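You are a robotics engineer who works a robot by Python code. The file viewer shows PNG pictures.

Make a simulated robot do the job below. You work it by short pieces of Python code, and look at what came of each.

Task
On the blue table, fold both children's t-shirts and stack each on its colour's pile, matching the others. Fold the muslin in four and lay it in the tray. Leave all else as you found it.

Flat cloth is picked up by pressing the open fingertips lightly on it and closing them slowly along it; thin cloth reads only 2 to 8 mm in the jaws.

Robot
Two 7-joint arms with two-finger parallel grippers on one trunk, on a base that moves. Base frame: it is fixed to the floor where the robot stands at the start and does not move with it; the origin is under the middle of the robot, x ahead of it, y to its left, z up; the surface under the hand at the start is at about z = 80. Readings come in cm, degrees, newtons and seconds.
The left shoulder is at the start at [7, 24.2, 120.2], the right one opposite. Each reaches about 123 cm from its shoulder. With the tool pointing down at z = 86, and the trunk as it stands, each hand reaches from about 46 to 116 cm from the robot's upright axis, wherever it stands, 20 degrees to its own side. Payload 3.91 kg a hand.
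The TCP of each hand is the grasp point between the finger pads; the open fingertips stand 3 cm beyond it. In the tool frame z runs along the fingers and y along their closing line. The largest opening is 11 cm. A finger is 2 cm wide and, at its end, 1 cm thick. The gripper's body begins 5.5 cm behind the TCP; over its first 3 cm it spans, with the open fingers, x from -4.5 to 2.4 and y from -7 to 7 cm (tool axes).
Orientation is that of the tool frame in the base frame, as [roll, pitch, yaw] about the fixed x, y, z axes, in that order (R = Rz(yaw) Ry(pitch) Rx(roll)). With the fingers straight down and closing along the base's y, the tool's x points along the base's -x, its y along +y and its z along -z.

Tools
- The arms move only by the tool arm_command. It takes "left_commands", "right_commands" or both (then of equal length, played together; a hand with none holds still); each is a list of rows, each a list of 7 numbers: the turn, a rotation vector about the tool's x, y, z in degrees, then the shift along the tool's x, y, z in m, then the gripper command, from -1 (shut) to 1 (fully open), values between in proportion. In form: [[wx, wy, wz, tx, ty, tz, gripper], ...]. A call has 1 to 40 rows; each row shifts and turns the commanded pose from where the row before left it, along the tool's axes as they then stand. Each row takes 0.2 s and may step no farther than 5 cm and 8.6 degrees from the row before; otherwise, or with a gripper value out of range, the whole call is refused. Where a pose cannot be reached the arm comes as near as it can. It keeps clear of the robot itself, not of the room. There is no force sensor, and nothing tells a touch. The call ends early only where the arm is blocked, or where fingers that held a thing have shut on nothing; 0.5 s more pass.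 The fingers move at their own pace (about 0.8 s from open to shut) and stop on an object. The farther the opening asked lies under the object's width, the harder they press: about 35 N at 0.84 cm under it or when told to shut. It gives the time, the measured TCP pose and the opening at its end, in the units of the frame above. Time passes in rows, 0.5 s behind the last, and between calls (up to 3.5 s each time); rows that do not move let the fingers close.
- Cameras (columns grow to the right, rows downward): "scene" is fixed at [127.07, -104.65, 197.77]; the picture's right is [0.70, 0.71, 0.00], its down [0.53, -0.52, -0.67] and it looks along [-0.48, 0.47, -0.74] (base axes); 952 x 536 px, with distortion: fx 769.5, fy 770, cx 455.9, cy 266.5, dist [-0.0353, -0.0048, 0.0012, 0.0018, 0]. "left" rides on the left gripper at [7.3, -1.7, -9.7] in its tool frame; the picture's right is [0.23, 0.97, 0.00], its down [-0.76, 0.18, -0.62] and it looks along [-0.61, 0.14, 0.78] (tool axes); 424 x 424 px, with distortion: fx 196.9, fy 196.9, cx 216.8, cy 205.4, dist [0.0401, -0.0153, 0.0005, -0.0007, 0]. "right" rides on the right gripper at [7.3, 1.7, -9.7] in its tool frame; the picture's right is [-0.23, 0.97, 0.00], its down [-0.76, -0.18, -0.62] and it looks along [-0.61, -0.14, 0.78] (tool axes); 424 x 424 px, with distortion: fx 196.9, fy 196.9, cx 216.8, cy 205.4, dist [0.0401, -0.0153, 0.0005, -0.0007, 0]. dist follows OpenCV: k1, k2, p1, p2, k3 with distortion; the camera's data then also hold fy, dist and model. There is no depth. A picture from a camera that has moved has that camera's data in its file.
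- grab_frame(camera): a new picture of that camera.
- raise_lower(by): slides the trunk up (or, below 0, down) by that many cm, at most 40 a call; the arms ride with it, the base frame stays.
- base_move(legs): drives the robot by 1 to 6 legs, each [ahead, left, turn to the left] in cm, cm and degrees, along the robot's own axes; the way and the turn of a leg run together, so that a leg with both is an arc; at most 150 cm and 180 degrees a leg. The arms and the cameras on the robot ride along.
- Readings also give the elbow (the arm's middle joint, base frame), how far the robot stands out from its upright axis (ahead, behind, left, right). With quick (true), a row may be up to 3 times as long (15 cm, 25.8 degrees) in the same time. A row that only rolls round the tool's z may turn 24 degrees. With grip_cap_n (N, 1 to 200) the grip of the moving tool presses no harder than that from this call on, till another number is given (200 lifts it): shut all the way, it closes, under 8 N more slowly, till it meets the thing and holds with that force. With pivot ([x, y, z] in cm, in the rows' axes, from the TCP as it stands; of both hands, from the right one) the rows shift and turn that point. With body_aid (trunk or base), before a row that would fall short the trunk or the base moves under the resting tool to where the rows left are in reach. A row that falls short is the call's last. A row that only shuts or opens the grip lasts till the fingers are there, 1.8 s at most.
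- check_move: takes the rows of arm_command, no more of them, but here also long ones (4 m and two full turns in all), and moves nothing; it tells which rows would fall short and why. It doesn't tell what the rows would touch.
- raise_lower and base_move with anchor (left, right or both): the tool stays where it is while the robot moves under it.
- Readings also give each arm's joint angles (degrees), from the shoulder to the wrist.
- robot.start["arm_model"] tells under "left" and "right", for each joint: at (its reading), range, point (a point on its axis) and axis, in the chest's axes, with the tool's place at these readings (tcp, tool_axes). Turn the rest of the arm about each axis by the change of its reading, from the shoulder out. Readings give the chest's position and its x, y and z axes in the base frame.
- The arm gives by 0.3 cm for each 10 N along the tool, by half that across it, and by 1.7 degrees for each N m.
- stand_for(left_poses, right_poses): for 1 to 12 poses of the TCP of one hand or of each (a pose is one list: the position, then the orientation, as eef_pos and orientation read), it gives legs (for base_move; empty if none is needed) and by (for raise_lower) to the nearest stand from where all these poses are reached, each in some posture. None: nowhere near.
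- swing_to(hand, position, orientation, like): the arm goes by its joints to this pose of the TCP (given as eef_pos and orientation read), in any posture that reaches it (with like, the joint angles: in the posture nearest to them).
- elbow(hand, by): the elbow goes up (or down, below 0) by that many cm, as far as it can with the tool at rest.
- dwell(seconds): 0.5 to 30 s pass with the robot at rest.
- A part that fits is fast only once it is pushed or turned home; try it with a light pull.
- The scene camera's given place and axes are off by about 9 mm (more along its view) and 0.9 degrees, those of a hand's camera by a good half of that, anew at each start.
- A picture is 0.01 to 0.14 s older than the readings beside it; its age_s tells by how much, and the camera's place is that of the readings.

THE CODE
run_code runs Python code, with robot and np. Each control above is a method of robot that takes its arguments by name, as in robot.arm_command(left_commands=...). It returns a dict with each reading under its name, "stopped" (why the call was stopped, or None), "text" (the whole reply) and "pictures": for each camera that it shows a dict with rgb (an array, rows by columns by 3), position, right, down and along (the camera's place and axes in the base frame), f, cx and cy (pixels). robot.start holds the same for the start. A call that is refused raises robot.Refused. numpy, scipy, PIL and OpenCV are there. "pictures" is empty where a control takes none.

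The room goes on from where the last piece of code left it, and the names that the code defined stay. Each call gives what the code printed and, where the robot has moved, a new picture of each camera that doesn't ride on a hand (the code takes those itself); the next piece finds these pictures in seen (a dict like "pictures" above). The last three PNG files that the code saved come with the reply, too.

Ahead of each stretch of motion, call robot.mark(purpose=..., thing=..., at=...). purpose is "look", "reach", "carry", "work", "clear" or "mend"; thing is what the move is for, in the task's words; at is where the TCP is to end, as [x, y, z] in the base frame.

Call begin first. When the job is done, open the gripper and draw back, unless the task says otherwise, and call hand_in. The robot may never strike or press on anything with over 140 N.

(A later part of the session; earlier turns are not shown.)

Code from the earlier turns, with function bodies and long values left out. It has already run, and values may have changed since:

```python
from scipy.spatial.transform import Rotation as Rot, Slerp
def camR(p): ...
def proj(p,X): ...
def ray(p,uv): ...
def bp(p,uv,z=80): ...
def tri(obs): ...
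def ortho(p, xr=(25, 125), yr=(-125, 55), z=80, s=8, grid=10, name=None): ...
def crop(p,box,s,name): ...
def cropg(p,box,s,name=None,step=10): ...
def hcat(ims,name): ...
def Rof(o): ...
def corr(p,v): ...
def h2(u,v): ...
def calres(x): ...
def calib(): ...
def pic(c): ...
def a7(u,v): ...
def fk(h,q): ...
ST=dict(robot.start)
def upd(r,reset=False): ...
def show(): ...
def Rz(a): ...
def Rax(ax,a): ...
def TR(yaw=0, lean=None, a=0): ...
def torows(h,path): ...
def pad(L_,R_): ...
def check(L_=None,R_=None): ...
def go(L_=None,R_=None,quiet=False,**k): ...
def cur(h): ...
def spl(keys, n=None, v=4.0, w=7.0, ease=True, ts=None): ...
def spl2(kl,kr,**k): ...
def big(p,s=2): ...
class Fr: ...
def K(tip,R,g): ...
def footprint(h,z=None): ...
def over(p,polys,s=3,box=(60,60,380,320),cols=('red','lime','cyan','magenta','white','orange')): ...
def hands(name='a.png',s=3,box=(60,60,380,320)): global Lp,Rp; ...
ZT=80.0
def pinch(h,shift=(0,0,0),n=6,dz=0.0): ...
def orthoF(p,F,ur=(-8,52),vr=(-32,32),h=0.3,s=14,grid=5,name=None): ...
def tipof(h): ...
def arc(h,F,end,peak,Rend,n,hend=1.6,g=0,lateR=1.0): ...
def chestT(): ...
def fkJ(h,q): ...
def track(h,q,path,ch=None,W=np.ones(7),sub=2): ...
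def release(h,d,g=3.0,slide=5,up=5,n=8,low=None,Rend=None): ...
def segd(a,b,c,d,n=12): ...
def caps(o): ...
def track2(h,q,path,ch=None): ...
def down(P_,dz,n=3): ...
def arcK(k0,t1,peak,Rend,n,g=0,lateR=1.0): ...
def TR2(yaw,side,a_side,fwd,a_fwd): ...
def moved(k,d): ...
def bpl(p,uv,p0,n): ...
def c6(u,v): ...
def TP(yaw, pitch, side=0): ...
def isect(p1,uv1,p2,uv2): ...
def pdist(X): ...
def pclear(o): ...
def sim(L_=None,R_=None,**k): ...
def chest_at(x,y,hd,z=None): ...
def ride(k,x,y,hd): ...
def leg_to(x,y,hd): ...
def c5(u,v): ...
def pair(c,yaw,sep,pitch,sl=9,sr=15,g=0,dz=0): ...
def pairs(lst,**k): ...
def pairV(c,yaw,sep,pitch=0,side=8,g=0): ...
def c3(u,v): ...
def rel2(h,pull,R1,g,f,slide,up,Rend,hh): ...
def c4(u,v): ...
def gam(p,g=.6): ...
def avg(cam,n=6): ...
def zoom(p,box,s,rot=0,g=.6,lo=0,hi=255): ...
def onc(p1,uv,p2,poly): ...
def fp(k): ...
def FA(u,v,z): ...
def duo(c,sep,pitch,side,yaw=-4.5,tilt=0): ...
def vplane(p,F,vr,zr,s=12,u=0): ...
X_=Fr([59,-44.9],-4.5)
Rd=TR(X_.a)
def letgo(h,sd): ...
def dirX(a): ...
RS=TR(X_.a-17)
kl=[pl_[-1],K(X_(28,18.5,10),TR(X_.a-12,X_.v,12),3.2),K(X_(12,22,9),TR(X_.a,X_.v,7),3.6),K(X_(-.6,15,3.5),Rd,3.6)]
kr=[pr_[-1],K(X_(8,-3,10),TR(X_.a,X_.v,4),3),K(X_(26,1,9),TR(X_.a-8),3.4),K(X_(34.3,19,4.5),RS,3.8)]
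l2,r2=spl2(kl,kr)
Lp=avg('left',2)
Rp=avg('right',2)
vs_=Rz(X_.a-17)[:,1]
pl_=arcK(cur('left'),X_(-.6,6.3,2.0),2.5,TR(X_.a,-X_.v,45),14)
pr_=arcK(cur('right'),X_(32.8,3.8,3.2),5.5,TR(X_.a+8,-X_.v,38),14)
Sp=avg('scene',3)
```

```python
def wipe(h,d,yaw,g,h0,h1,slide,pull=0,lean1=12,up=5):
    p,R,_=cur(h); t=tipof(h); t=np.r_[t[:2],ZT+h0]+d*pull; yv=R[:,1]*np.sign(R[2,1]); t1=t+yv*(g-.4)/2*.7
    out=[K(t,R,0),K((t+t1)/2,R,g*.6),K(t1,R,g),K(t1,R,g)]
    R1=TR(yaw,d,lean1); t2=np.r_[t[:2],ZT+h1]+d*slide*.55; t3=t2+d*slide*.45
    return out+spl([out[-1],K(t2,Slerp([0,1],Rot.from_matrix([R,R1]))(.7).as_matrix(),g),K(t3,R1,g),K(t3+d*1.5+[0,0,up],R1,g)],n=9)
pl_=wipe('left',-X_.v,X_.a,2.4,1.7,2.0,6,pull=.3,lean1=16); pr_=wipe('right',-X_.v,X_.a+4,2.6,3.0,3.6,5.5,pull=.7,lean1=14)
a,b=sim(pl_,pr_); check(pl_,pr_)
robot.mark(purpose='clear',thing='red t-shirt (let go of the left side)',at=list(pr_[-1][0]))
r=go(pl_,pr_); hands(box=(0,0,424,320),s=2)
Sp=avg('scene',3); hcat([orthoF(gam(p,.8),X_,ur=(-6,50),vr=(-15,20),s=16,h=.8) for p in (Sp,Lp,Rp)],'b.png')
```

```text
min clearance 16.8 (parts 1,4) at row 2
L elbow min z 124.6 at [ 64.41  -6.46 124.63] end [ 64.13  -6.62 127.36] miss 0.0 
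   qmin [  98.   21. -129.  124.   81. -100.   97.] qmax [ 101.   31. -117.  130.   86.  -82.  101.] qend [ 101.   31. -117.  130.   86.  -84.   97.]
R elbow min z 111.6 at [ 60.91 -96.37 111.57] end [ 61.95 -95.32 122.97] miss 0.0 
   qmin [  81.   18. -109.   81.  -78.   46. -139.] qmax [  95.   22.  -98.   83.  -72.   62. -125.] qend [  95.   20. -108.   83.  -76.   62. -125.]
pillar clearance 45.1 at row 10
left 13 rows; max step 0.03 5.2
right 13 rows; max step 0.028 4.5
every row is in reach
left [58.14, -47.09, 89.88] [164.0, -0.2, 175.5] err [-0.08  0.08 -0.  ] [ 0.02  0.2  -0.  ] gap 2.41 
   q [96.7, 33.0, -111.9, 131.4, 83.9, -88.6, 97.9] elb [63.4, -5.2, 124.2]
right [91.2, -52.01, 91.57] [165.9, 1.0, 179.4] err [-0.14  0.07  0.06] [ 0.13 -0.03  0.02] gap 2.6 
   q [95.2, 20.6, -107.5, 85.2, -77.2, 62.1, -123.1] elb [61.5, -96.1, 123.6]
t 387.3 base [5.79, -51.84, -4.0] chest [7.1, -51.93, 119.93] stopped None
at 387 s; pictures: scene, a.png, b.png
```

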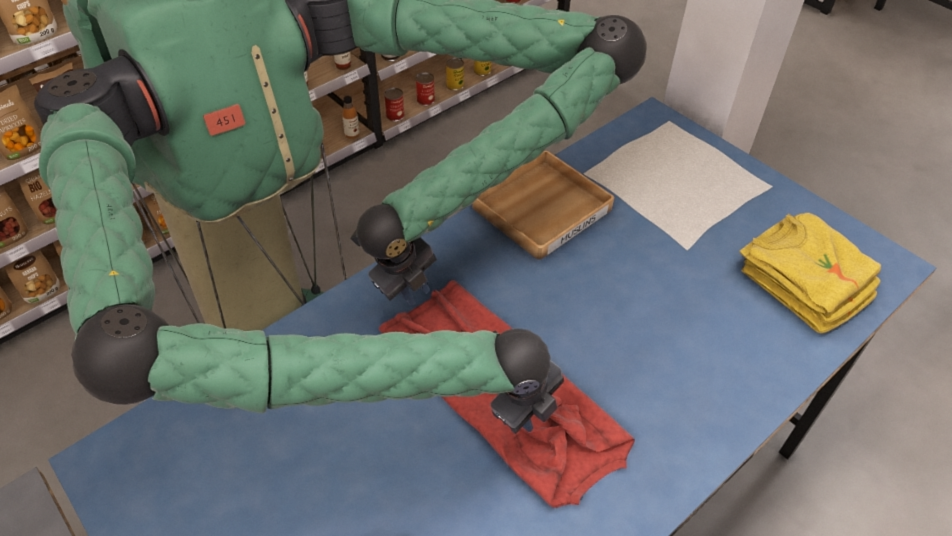

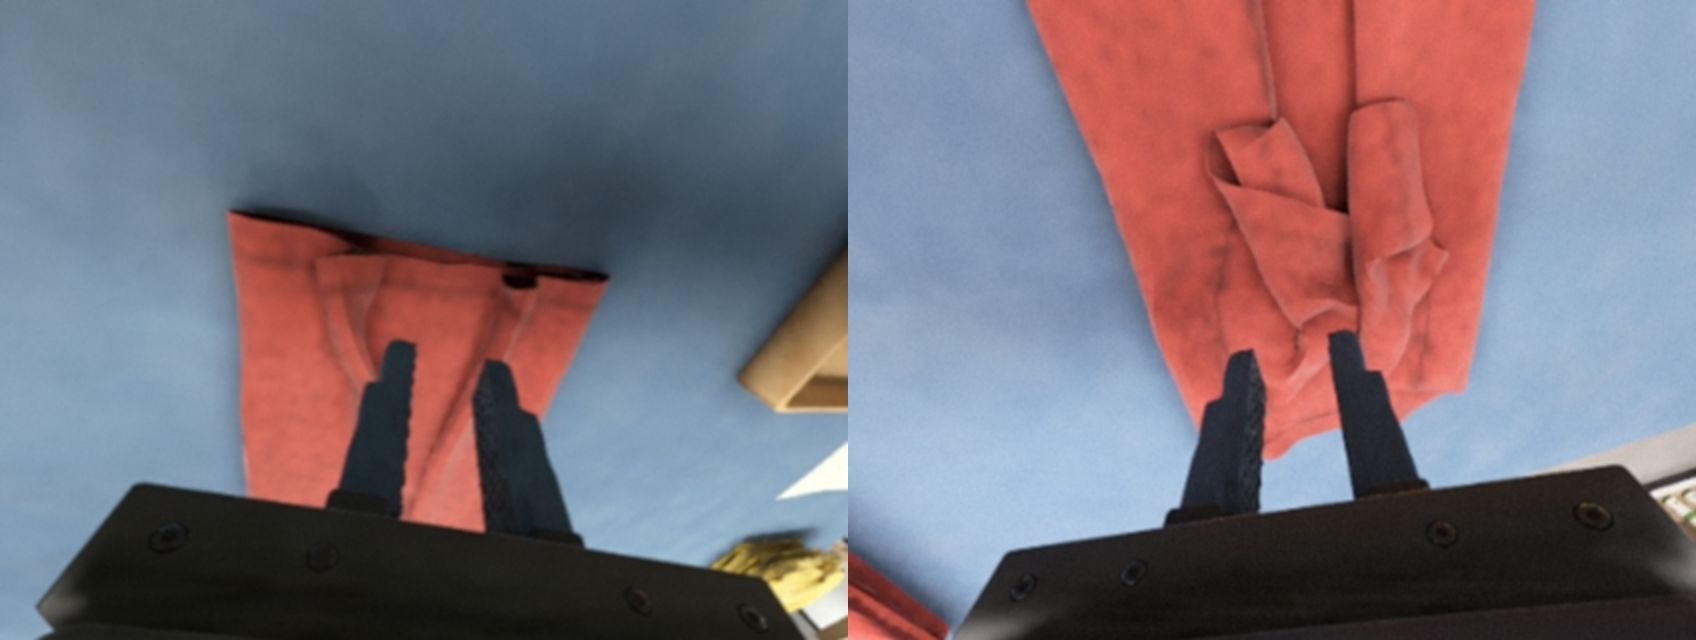

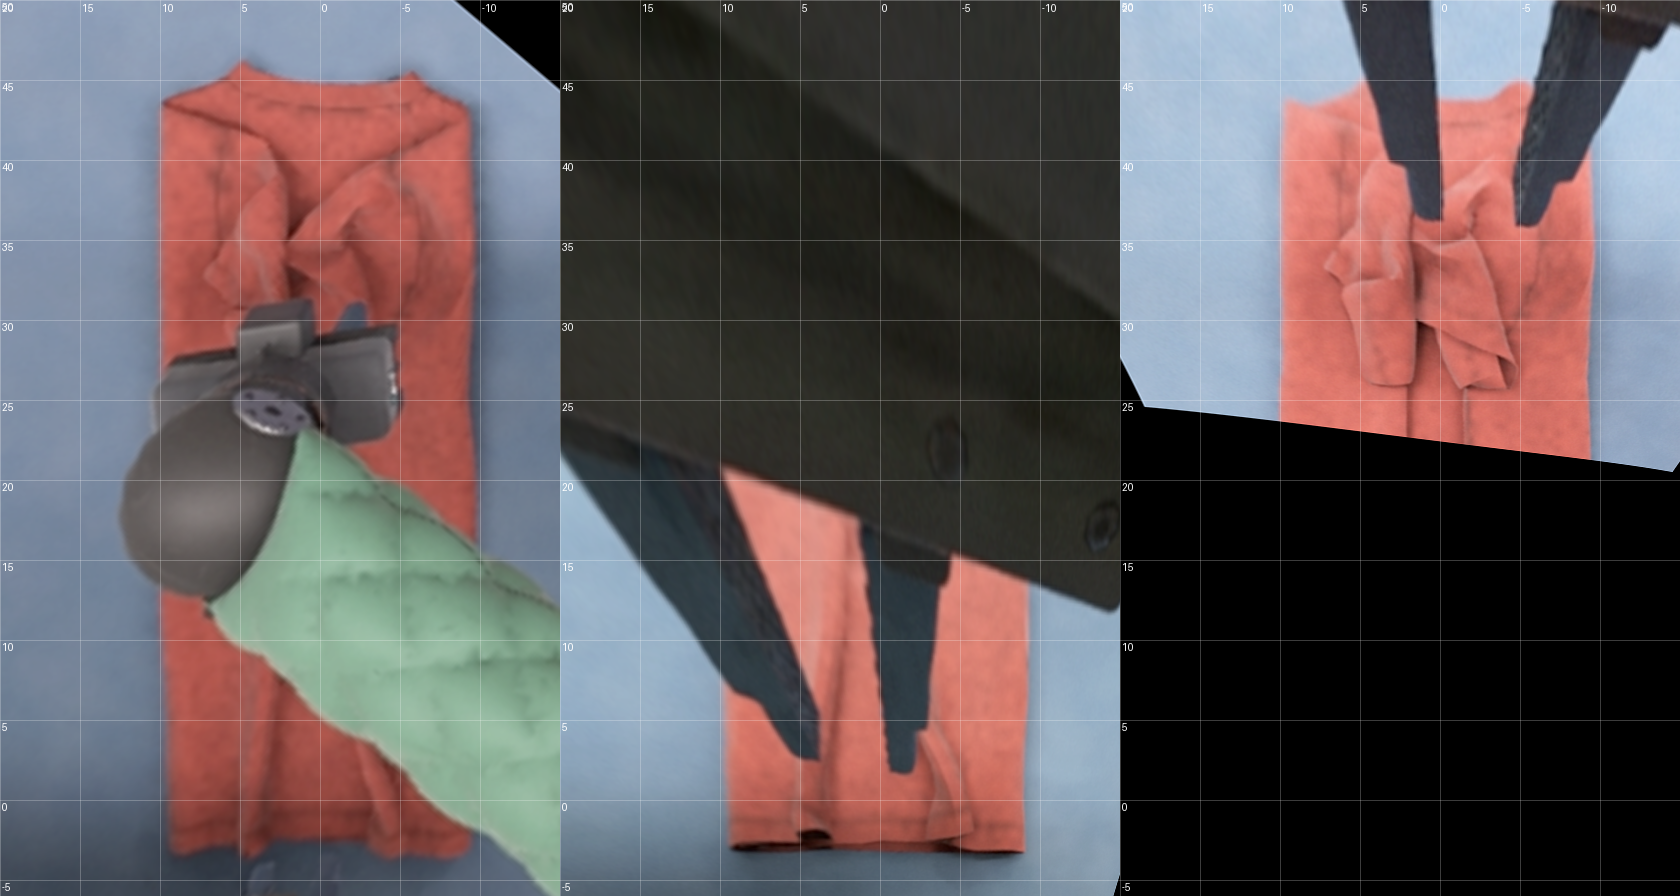

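```python
yc=X_.a; RL=TP(yc,4,9); RR=TP(yc,4,-15)
kl=[cur('left'),K(X_(15,9,12),TP(40,0,0),3.5),K(X_(38,8.5,7.5),RL,3.6),K(X_(42.6,7.4,3.2),RL,3.6)]
kr=[cur('right'),K(X_(37,-9,9.5),TP(40,3,-16),3.5),K(X_(42,-7.6,7),RR,3.6),K(X_(42.5,-7,3.2),RR,3.6)]
pl_,pr_=spl2(kl,kr); a,b=sim(pl_,pr_); check(pl_,pr_)
Z=X_; ye=X_.a
for du,pe in ((7,-34),(4,-34)):
    l0=spl([pl_[-1],K(Z(40.9+du,7.4,3),RL,0)],n=4); r0=spl([pr_[-1],K(Z(40.8+du,-7,3),RR,0)],n=4)
    al=arcK(l0[-1],Z(0+du,7.4,2.8),14,TP(ye,pe,9),22); ar=arcK(r0[-1],Z(0+du,-7,2.8),14,TP(ye,pe,-15),22)
    ex=lambda P_,s:P_+spl([P_[-1],K(P_[-1][0]+3*P_[-1][1][:,2]-4*Z.u,P_[-1][1],3),K(P_[-1][0]+3*P_[-1][1][:,2]-5*Z.u+[0,0,6],TP(ye,-18,s),3)],n=6)
    a2,b2=sim(l0+ex(al,9),r0+ex(ar,-15),ql=a[-1][0],qr=b[-1][0])
```

```text
min clearance 4.2 (parts 2,4) at row 18
L elbow min z 116.4 at [ 65.13  -7.98 116.45] end [ 65.13  -7.98 116.45] miss 0.0 
   qmin [  87.   29. -112.   67.   84.  -88.  -55.] qmax [ 100.   49. -102.  130.  103.  -74.   96.] qend [  87.   29. -102.   67.  103.  -74.  -55.]
R elbow min z 120.8 at [ 63.89 -89.22 120.81] end [ 63.89 -89.22 120.81] miss 0.0 
   qmin [  93.   13. -115.   62.  -76.   62. -124.] qmax [  95.   20. -107.   83.  -60.   76.  -49.] qend [  93.   13. -115.   62.  -61.   62.  -50.]
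pillar clearance 31.5 at row 7
left 19 rows; max step 0.038 6.7
right 19 rows; max step 0.02 6.7
every row is in reach
min clearance 4.2 (parts 2,4) at row 3
L elbow min z 115.3 at [ 66.84 -13.37 115.34] end [ 48.68  14.51 121.19] miss 0.0 
   qmin [  85.   23. -115.   54.   28.  -76.  -62.] qmax [ 100.   59. -101.  142.  104.  -64.    6.] qend [  95.   59. -112.  141.   60.  -67.   -4.]
R elbow min z 118.1 at [ 64.84 -84.31 118.12] end [ 57.59 -97.15 138.89] miss 0.0 
   qmin [  90.    8. -132.   47. -150.   39.  -58.] qmax [ 119.   24. -113.  135.  -58.   67.   44.] qend [ 114.   22. -129.  134. -123.   47.   32.]
pillar clearance 25.5 at row 31
min clearance 4.2 (parts 2,4) at row 3
L elbow min z 114.8 at [ 47.8   14.92 114.8 ] end [ 47.94  15.11 120.7 ] miss 0.0 
   qmin [  84.   27. -116.   62.   26.  -75.  -58.] qmax [ 100.   60. -102.  145.  103.  -65.    8.] qend [  95.   60. -112.  144.   58.  -68.   -1.]
R elbow min z 119.6 at [ 64.33 -87.31 119.65] end [ 57.95 -96.87 138.28] miss 0.0 
   qmin [  91.   11. -132.   56. -152.   40.  -53.] qmax [ 120.   24. -114.  138.  -60.   67.   47.] qend [ 113.   22. -128.  137. -125.   50.   36.]
pillar clearance 24.9 at row 31
at 387 s; pictures: scene
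```

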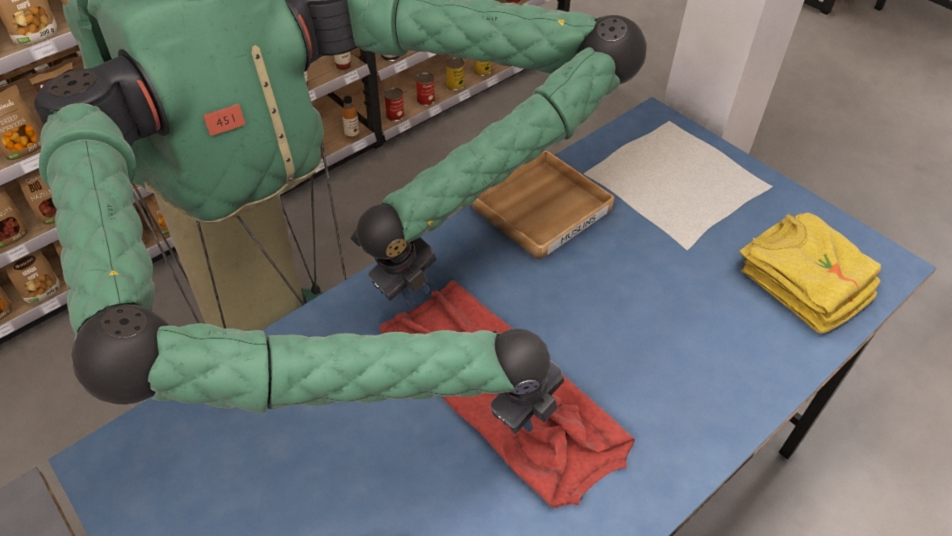

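```python
RL=TP(yc,4,7.5); RR=TP(yc,4,-13)
kl=[cur('left'),K(X_(15,9,12),TP(40,0,0),3.5),K(X_(38,8.5,7.5),RL,3.6),K(X_(42.6,7.4,3.2),RL,3.6)]
kr=[cur('right'),K(X_(37,-9,9.5),TP(40,3,-16),3.5),K(X_(42,-7.6,7),RR,3.6),K(X_(42.5,-7,3.2),RR,3.6)]
pl_,pr_=spl2(kl,kr); a,b=sim(pl_,pr_)
robot.mark(purpose='reach',thing='red t-shirt (both shoulders)',at=list(pl_[-1][0]))
r=go(pl_,pr_); Lp=avg('left',2);Rp=avg('right',2)
hcat([over(gam(Lp,.8),footprint('left',80.3)+footprint('left')),over(Rp,footprint('right',80.3)+footprint('right'))],'a.png')
hcat([orthoF(gam(p,.8),X_,ur=(30,50),vr=(-14,14),h=0.5,s=30,grid=2) for p in (Lp,Rp)],'b.png')
```

```text
min clearance 3.3 (parts 2,4) at row 18
L elbow min z 116.7 at [ 65.29  -8.36 116.7 ] end [ 65.29  -8.36 116.7 ] miss 0.0 
   qmin [  87.   29. -112.   67.   84.  -88.  -54.] qmax [ 100.   49. -103.  130.  102.  -75.   96.] qend [  87.   29. -103.   67.  102.  -75.  -54.]
R elbow min z 121.2 at [ 64.05 -88.5  121.18] end [ 64.05 -88.5  121.18] miss 0.0 
   qmin [  93.   13. -116.   61.  -76.   63. -124.] qmax [  96.   20. -107.   83.  -60.   76.  -49.] qend [  93.   13. -116.   61.  -61.   63.  -49.]
pillar clearance 31.5 at row 7
left [102.15, -40.33, 86.18] [-175.9, 7.6, 86.1] err [-0.14  0.16  0.01] [-0.11  0.07  0.07] gap 3.51 
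   q [87.3, 30.7, -102.1, 70.0, 100.6, -74.5, -52.8] elb [64.4, -7.3, 117.7]
right [100.84, -55.77, 86.26] [-175.9, -13.0, 84.4] err [-0.13  0.13  0.14] [ 0.03 -0.01 -0.18] gap 3.51 
   q [93.8, 13.3, -116.1, 64.1, -62.2, 62.2, -47.2] elb [63.6, -89.7, 122.8]
t 391.6 base [5.79, -51.84, -4.0] chest [7.36, -51.86, 120.75] stopped None
at 392 s; pictures: scene, a.png, b.png
```

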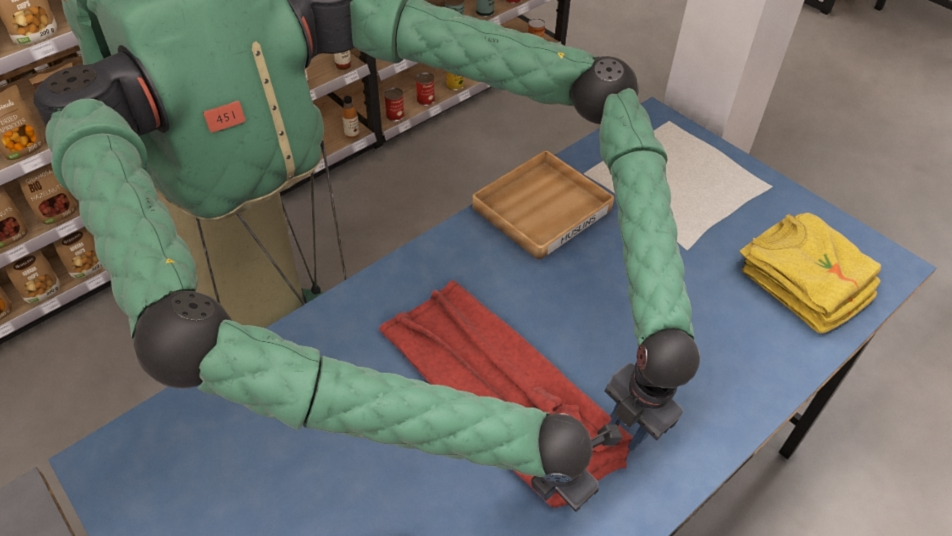

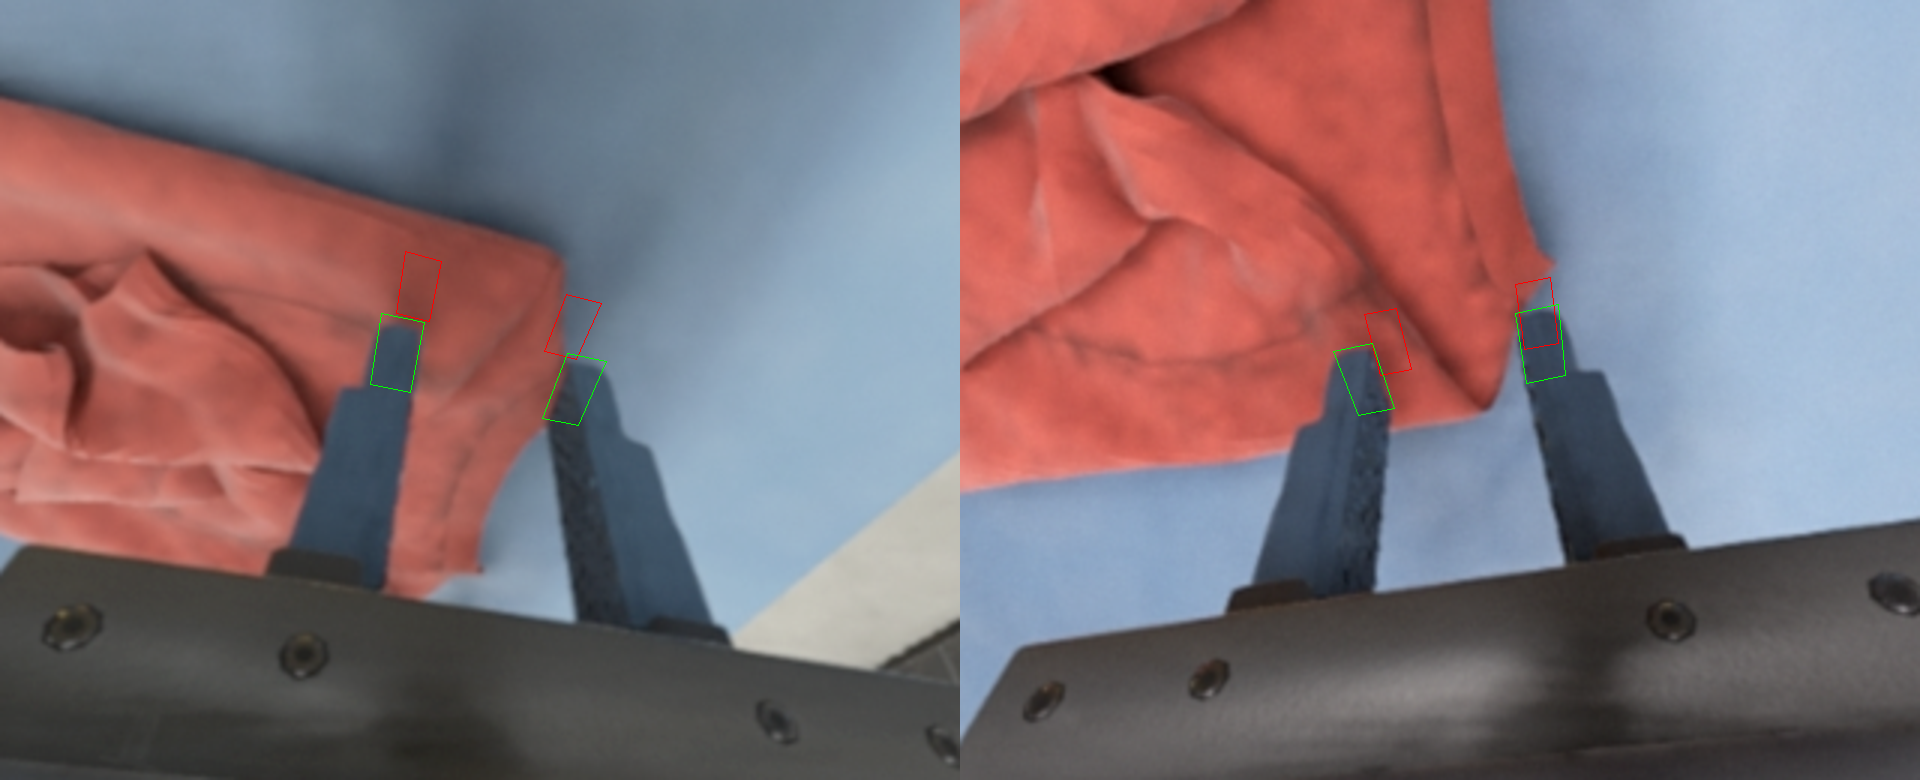

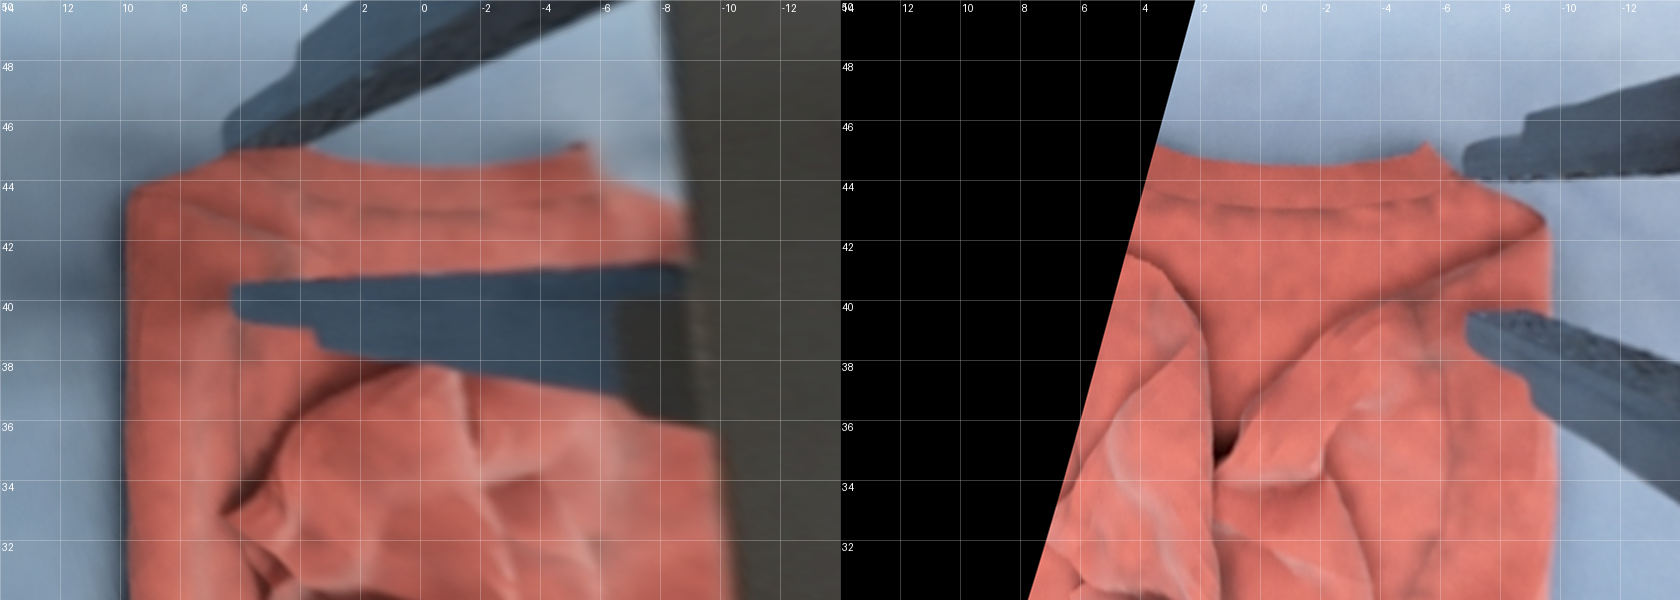

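```python
pl_,pr_=spl2([cur('left'),K(X_(42.65,7.7,.1),RL,3.6)],[cur('right'),K(X_(42.1,-7.4,.1),RR,3.6)],v=1.0)
r=go(pl_,pr_)
r=go(pinch('left',-1.6*X_.u,n=5),pinch('right',-1.6*X_.u,n=5)); hands()
print(X_.inv(tipof('left')),X_.inv(tipof('right')))
if min(ST['left_finger_gap'],ST['right_finger_gap'])>.25:
    tl=tipof('left');tr_=tipof('right'); d=X_.u
    pl_,pr_=spl2([cur('left'),K(tl+d*3.5+[0,0,1.6],RL,0),K(tl+d*7+[0,0,3.5],RL,0)],[cur('right'),K(tr_+d*3.5+[0,0,1.6],RR,0),K(tr_+d*7+[0,0,3.5],RR,0)],v=2.5)
    robot.mark(purpose='work',thing='red t-shirt (fold in half)',at=list(X_(7,7.5,5)))
    r=go(pl_,pr_); hands('c.png'); Sp=pic('scene'); orthoF(gam(Sp,.8),X_,vr=(-20,22),ur=(-2,55),name='b.png')
```

```text
left [102.25, -40.11, 83.32] [-176.0, 7.5, 86.1] err [-0.11  0.09  0.25] [-0.02 -0.03  0.08] gap 3.51 
   q [85.1, 30.1, -101.8, 68.4, 99.6, -73.3, -53.8] elb [64.5, -7.8, 116.0]
right [100.47, -56.16, 83.38] [-175.9, -13.1, 84.4] err [-0.07  0.11  0.36] [ 0.13 -0.02 -0.18] gap 3.5 
   q [91.9, 13.3, -116.4, 63.6, -63.1, 60.9, -47.7] elb [63.7, -89.7, 121.0]
t 393.0 base [5.79, -51.84, -4.0] chest [7.22, -51.87, 120.77] stopped None
left [100.85, -40.01, 83.42] [-176.1, 7.5, 86.0] err [0.08 0.06 0.35] [-0.03 -0.13 -0.01] gap 0.61 
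   q [85.3, 31.4, -102.4, 71.2, 99.1, -72.5, -52.3] elb [64.1, -6.7, 116.5]
right [99.0, -56.14, 83.46] [-175.9, -13.1, 84.6] err [0.06 0.   0.44] [ 0.13 -0.02  0.02] gap 0.42 
   q [92.3, 14.4, -116.8, 66.6, -63.9, 59.8, -46.1] elb [63.4, -90.7, 121.7]
t 394.5 base [5.8, -51.84, -4.0] chest [7.19, -51.88, 121.17] stopped None
[41.05  7.7 ] [40.5 -7.4]
left [107.63, -40.55, 86.51] [-175.7, 7.6, 86.0] err [-0.11  0.07 -0.06] [-0.1   0.27 -0.06] gap 0.46 
   q [85.4, 25.2, -99.1, 57.2, 100.9, -77.6, -59.9] elb [66.1, -12.2, 116.6]
right [105.86, -56.61, 86.52] [-175.6, -13.0, 84.5] err [-0.06  0.08  0.  ] [ 0.06  0.28 -0.01] gap 0.21 
   q [90.8, 9.4, -113.3, 51.7, -61.2, 67.2, -54.2] elb [64.4, -86.0, 120.5]
t 395.9 base [5.79, -51.84, -4.0] chest [7.44, -51.88, 121.15] stopped None
at 397 s; pictures: scene, a.png, c.png, b.png
```

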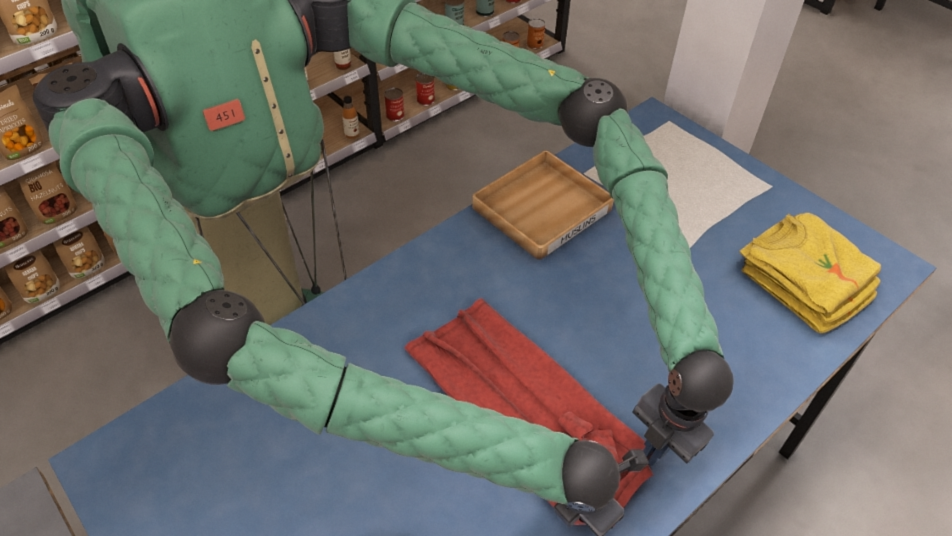

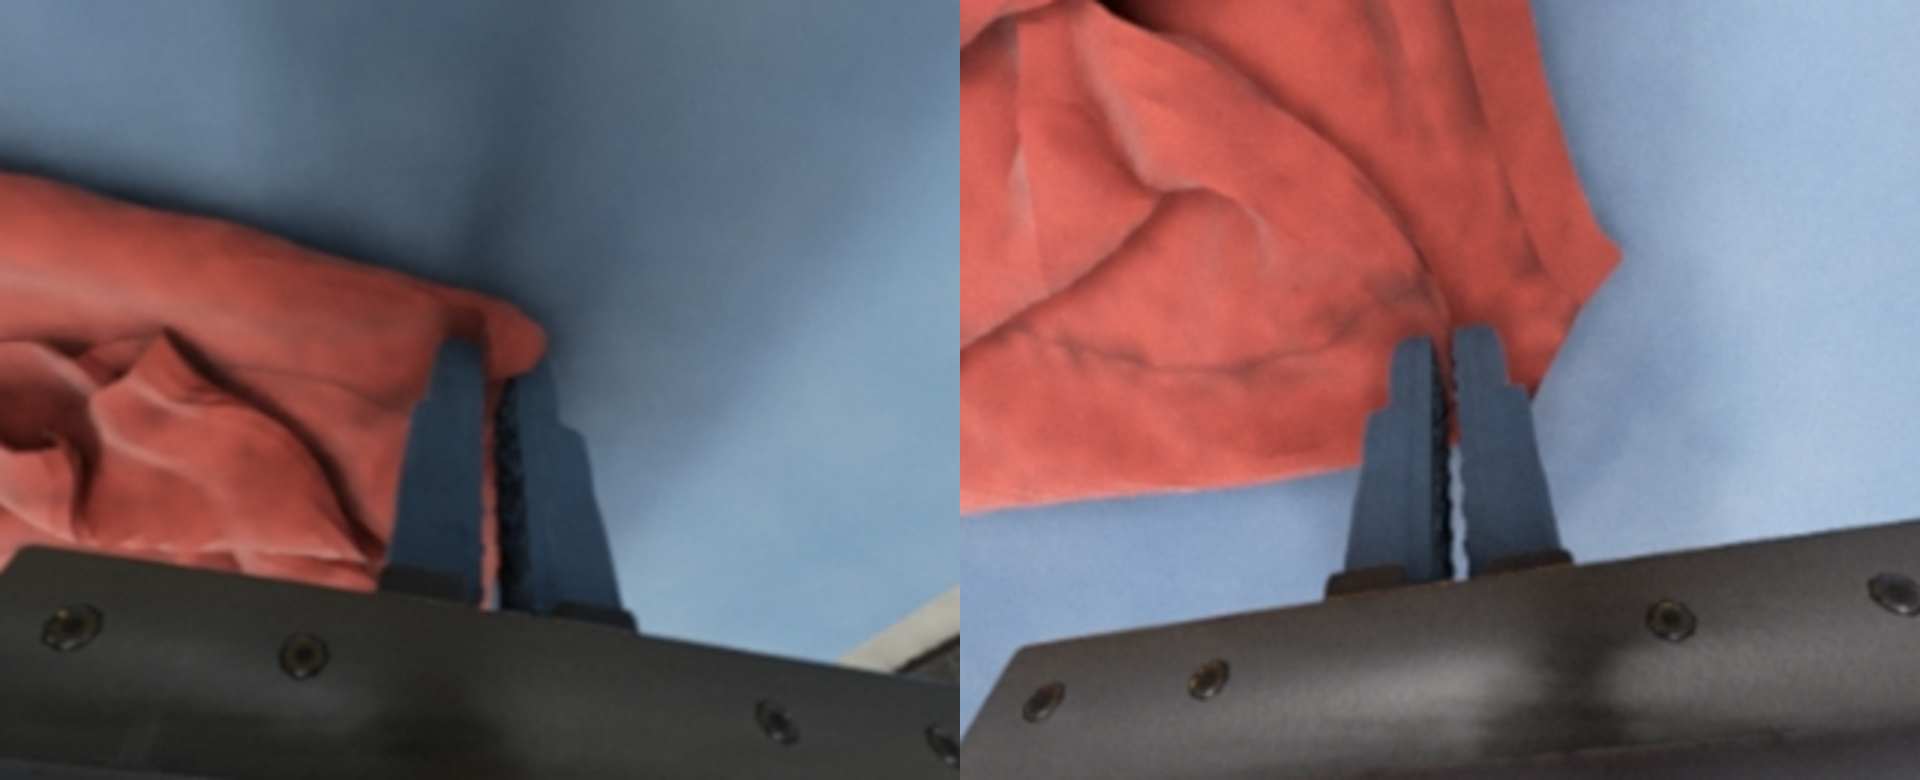

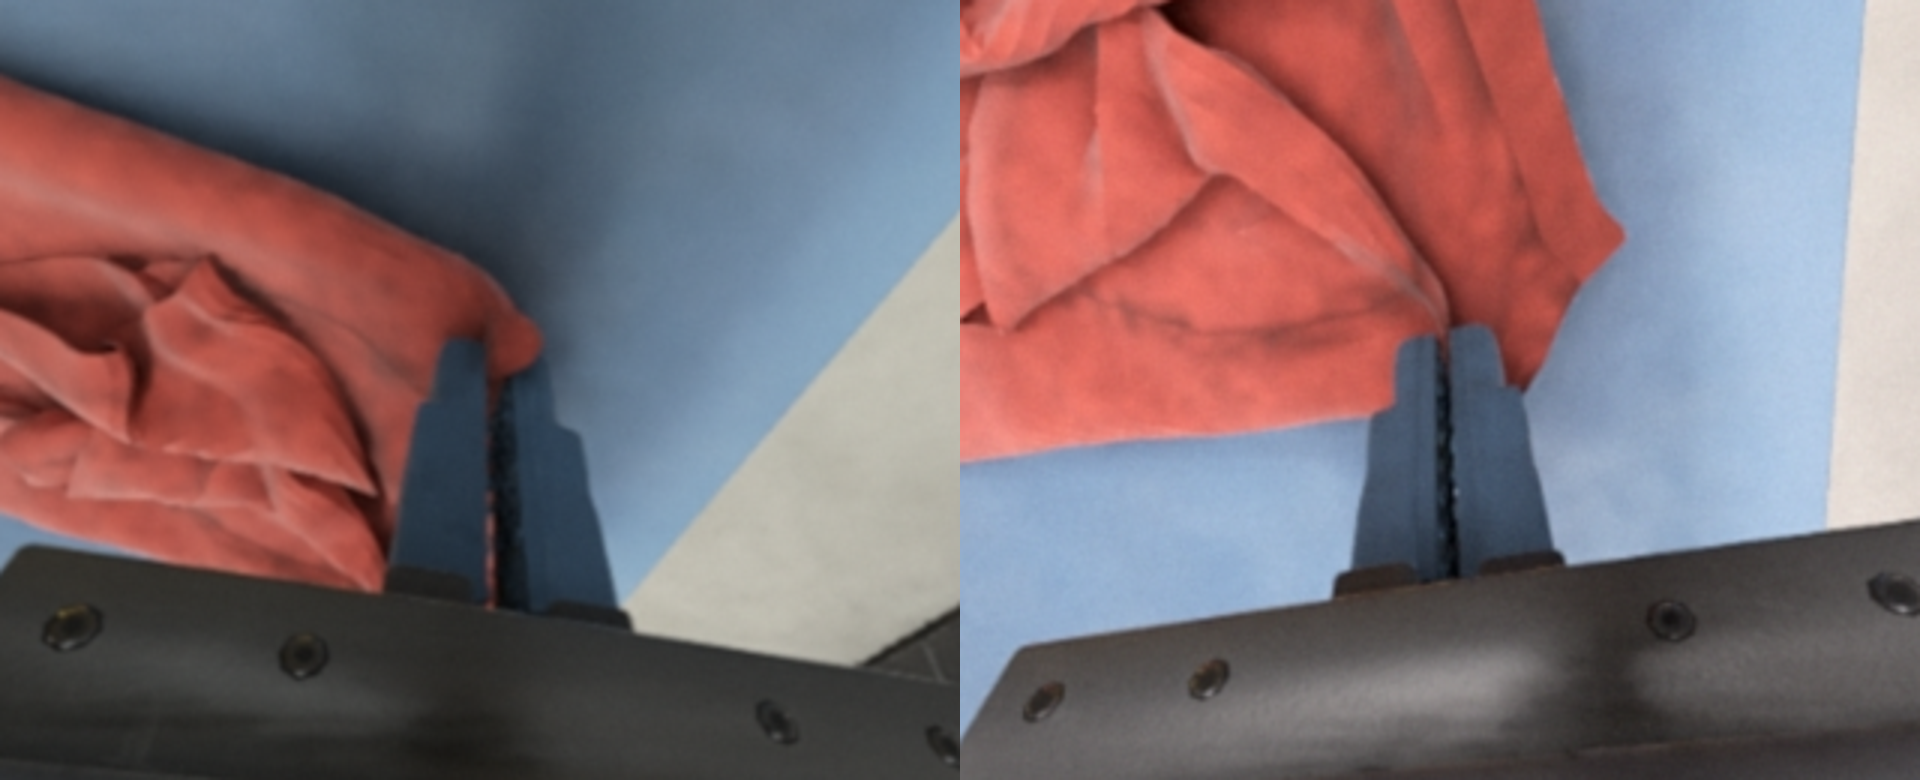

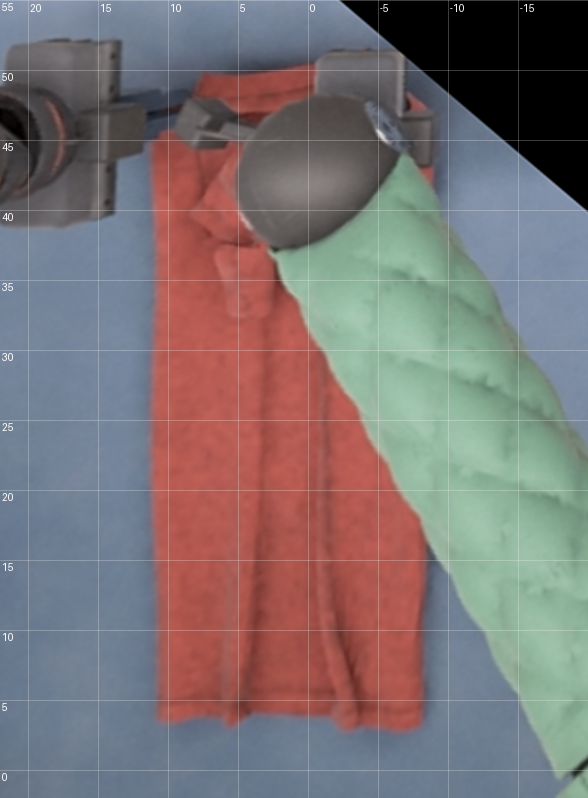

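```python
pe=-36
al=arcK(cur('left'),X_(7.1,8.7,2.8),14.2,TP(ye,pe,7.5),23); ar=arcK(cur('right'),X_(7.1,-6.4,2.8),14.2,TP(ye,pe,-13),23)
a2,b2=sim(al,ar); check(al,ar)
r=go(al,ar); hands(box=(0,0,424,320),s=2)
Sp=avg('scene',3); crop(gam(Sp,.8),(380,250,640,480),4,'c.png'); hcat([orthoF(gam(p,.8),X_,ur=(-3,33),vr=(-14,16),s=20,h=1.5) for p in (Sp,Lp,Rp)],'b.png')
```

```text
min clearance 3.9 (parts 2,4) at row 22
L elbow min z 115.2 at [ 48.49  14.58 115.15] end [ 48.49  14.58 115.15] miss 0.0 
   qmin [  82.   24. -112.   55.   27.  -77.  -60.] qmax [ 97.  59. -99. 138. 101. -66.   4.] qend [  82.   59. -112.  138.   27.  -66.    4.]
R elbow min z 120.0 at [ 65.06 -85.14 119.96] end [ 61.77 -94.54 130.47] miss 0.0 
   qmin [  90.    9. -132.   50. -150.   43.  -55.] qmax [ 118.   23. -113.  131.  -61.   67.   42.] qend [ 103.   19. -132.  131. -150.   63.   42.]
pillar clearance 25.2 at row 18
left 23 rows; max step 0.046 2.8
right 23 rows; max step 0.045 2.8
every row is in reach
left [64.92, -36.18, 85.17] [143.8, 6.2, 81.0] err [-0.13  0.08 -0.04] [-0.13  0.06 -0.08] gap 0.44 
   q [81.3, 60.4, -109.9, 139.0, 27.9, -66.4, 2.3] elb [47.0, 14.8, 114.6]
right [63.81, -52.32, 85.17] [143.5, -10.5, 93.1] err [-0.    0.06  0.01] [ 0.    0.21 -0.09] gap 0.21 
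   q [100.1, 21.6, -126.9, 131.3, -148.4, 66.2, 37.6] elb [60.6, -97.4, 127.2]
t 402.7 base [5.79, -51.84, -4.0] chest [6.85, -51.75, 120.3] stopped None
at 406 s; pictures: scene, a.png, c.png, b.png
```

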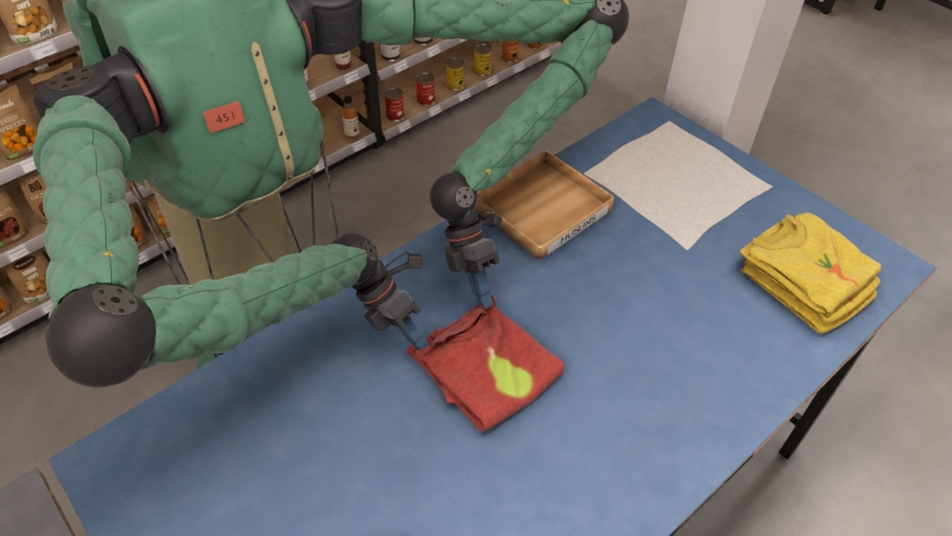

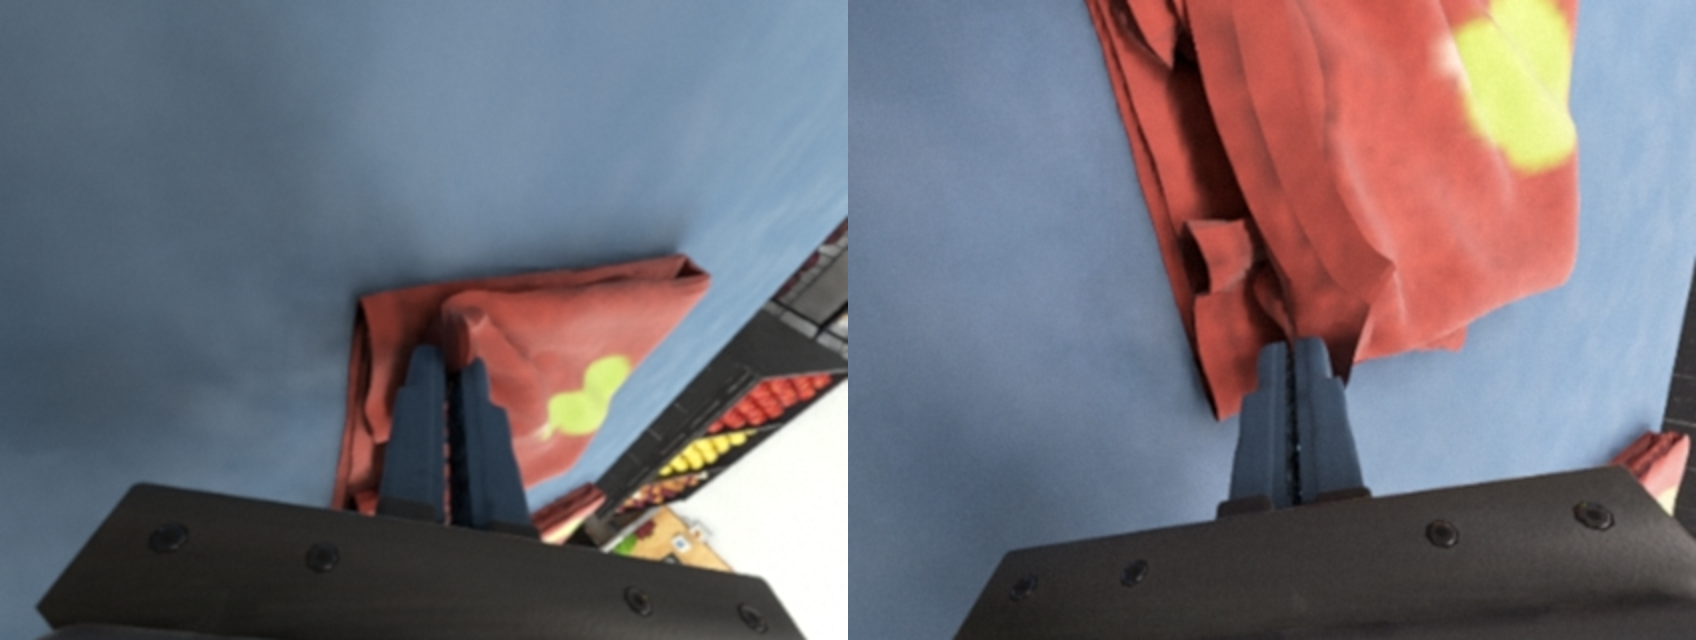

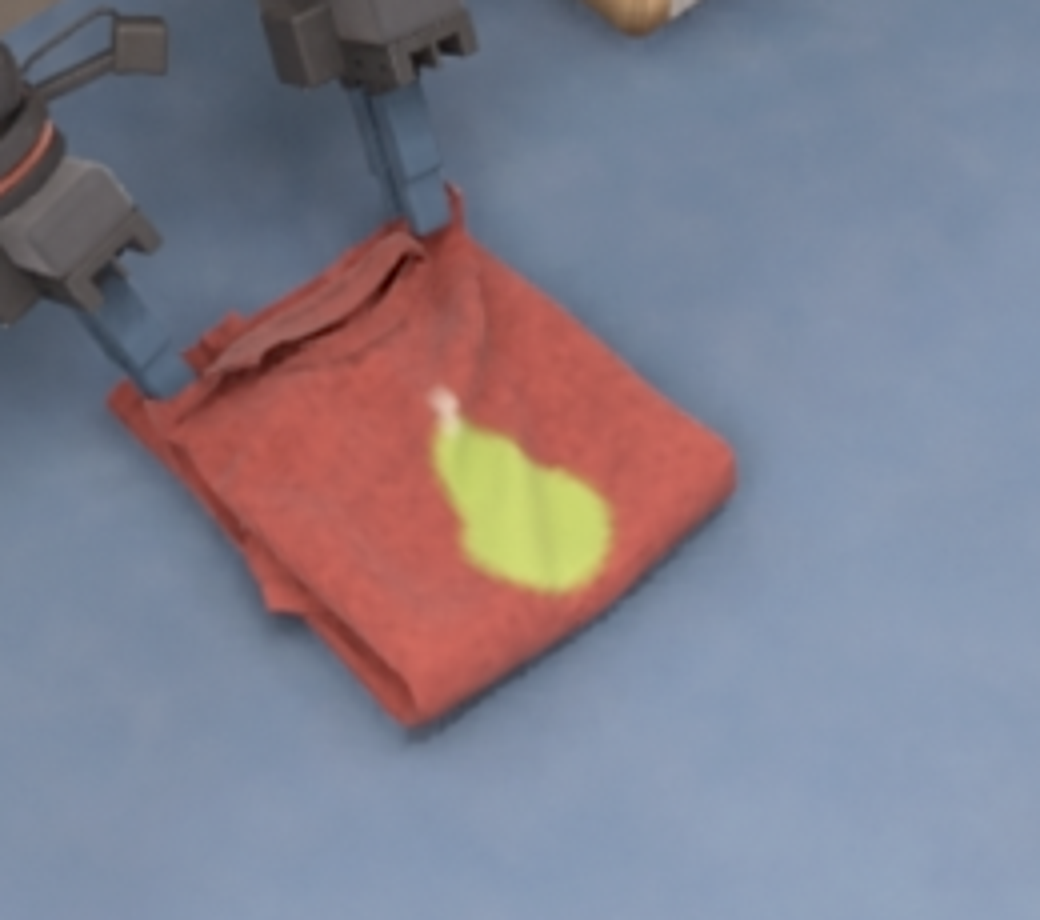

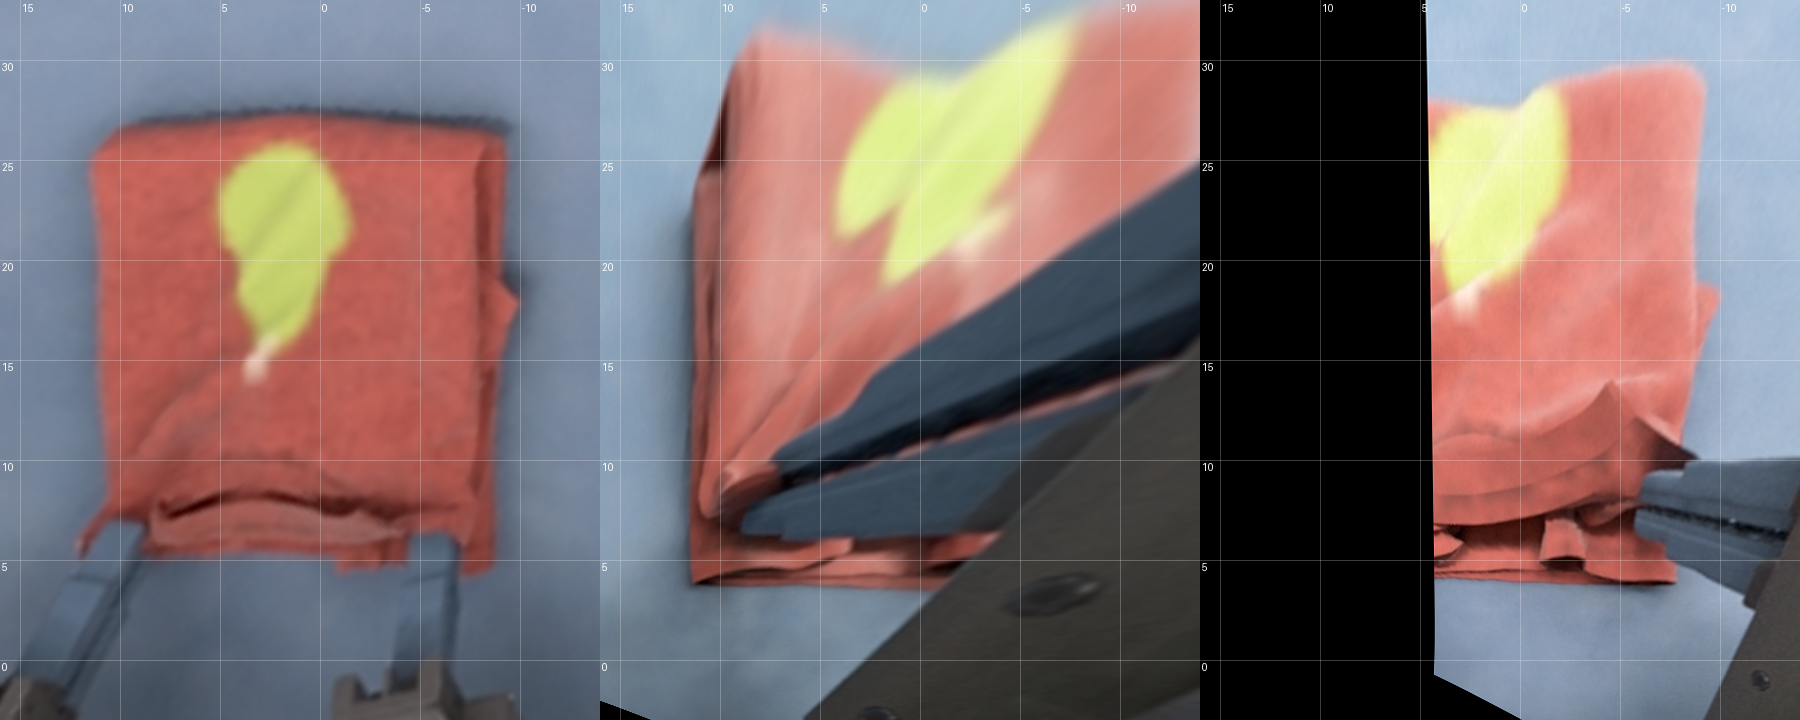

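```python
Z=X_
pl_=rel2('left',.6,TP(ye,-37,7.5),2.0,.2,3.6,6,TP(ye,-16,7.5),2.7); pr_=rel2('right',.8,TP(ye,-39,-13),1.7,-.6,3.6,6,TP(ye,-16,-13),2.9)
a,b=sim(pl_,pr_); check(pl_,pr_)
robot.mark(purpose='clear',thing='red t-shirt (let go of the collar end)',at=list(pl_[-1][0]))
r=go(pl_,pr_); hands(box=(0,0,424,320),s=2)
Sp=avg('scene',3); cropg(gam(Sp,.8),(390,280,580,445),6,name='c.png',step=20); hcat([orthoF(gam(p,.8),X_,ur=(-3,33),vr=(-14,16),s=20,h=1.8) for p in (Sp,Lp,Rp)],'b.png')
```

```text
min clearance 4.0 (parts 2,4) at row 11
L elbow min z 113.4 at [ 46.54  15.61 113.36] end [ 47.6   15.35 119.42] miss 0.0 
   qmin [  80.   59. -111.  138.   24.  -70.   -7.] qmax [  91.   61. -107.  142.   63.  -67.    5.] qend [  91.   60. -107.  140.   63.  -70.   -7.]
R elbow min z 125.3 at [ 61.22 -95.87 125.31] end [ 58.14 -99.04 134.17] miss 0.0 
   qmin [  98.   21. -128.  131. -153.   54.   26.] qmax [ 108.   25. -123.  135. -118.   72.   41.] qend [ 108.   25. -123.  133. -118.   54.   26.]
pillar clearance 24.5 at row 6
left 12 rows; max step 0.022 4.8
right 12 rows; max step 0.022 5.1
every row is in reach
left [60.8, -35.84, 91.66] [164.0, 7.5, 83.5] err [-0.12  0.09  0.  ] [-0.28  0.16  0.06] gap 2.03 
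   q [91.3, 61.4, -107.1, 141.0, 62.3, -69.7, -6.6] elb [46.8, 15.3, 120.1]
right [59.0, -51.86, 91.44] [163.4, -12.7, 89.0] err [-0.03  0.14 -0.02] [ 0.21 -0.2  -0.19] gap 1.67 
   q [107.1, 24.3, -121.7, 134.0, -119.4, 55.7, 27.9] elb [58.4, -99.5, 133.6]
t 413.4 base [5.79, -51.84, -4.0] chest [6.86, -51.75, 120.5] stopped None
at 413 s; pictures: scene, a.png, c.png, b.png
```

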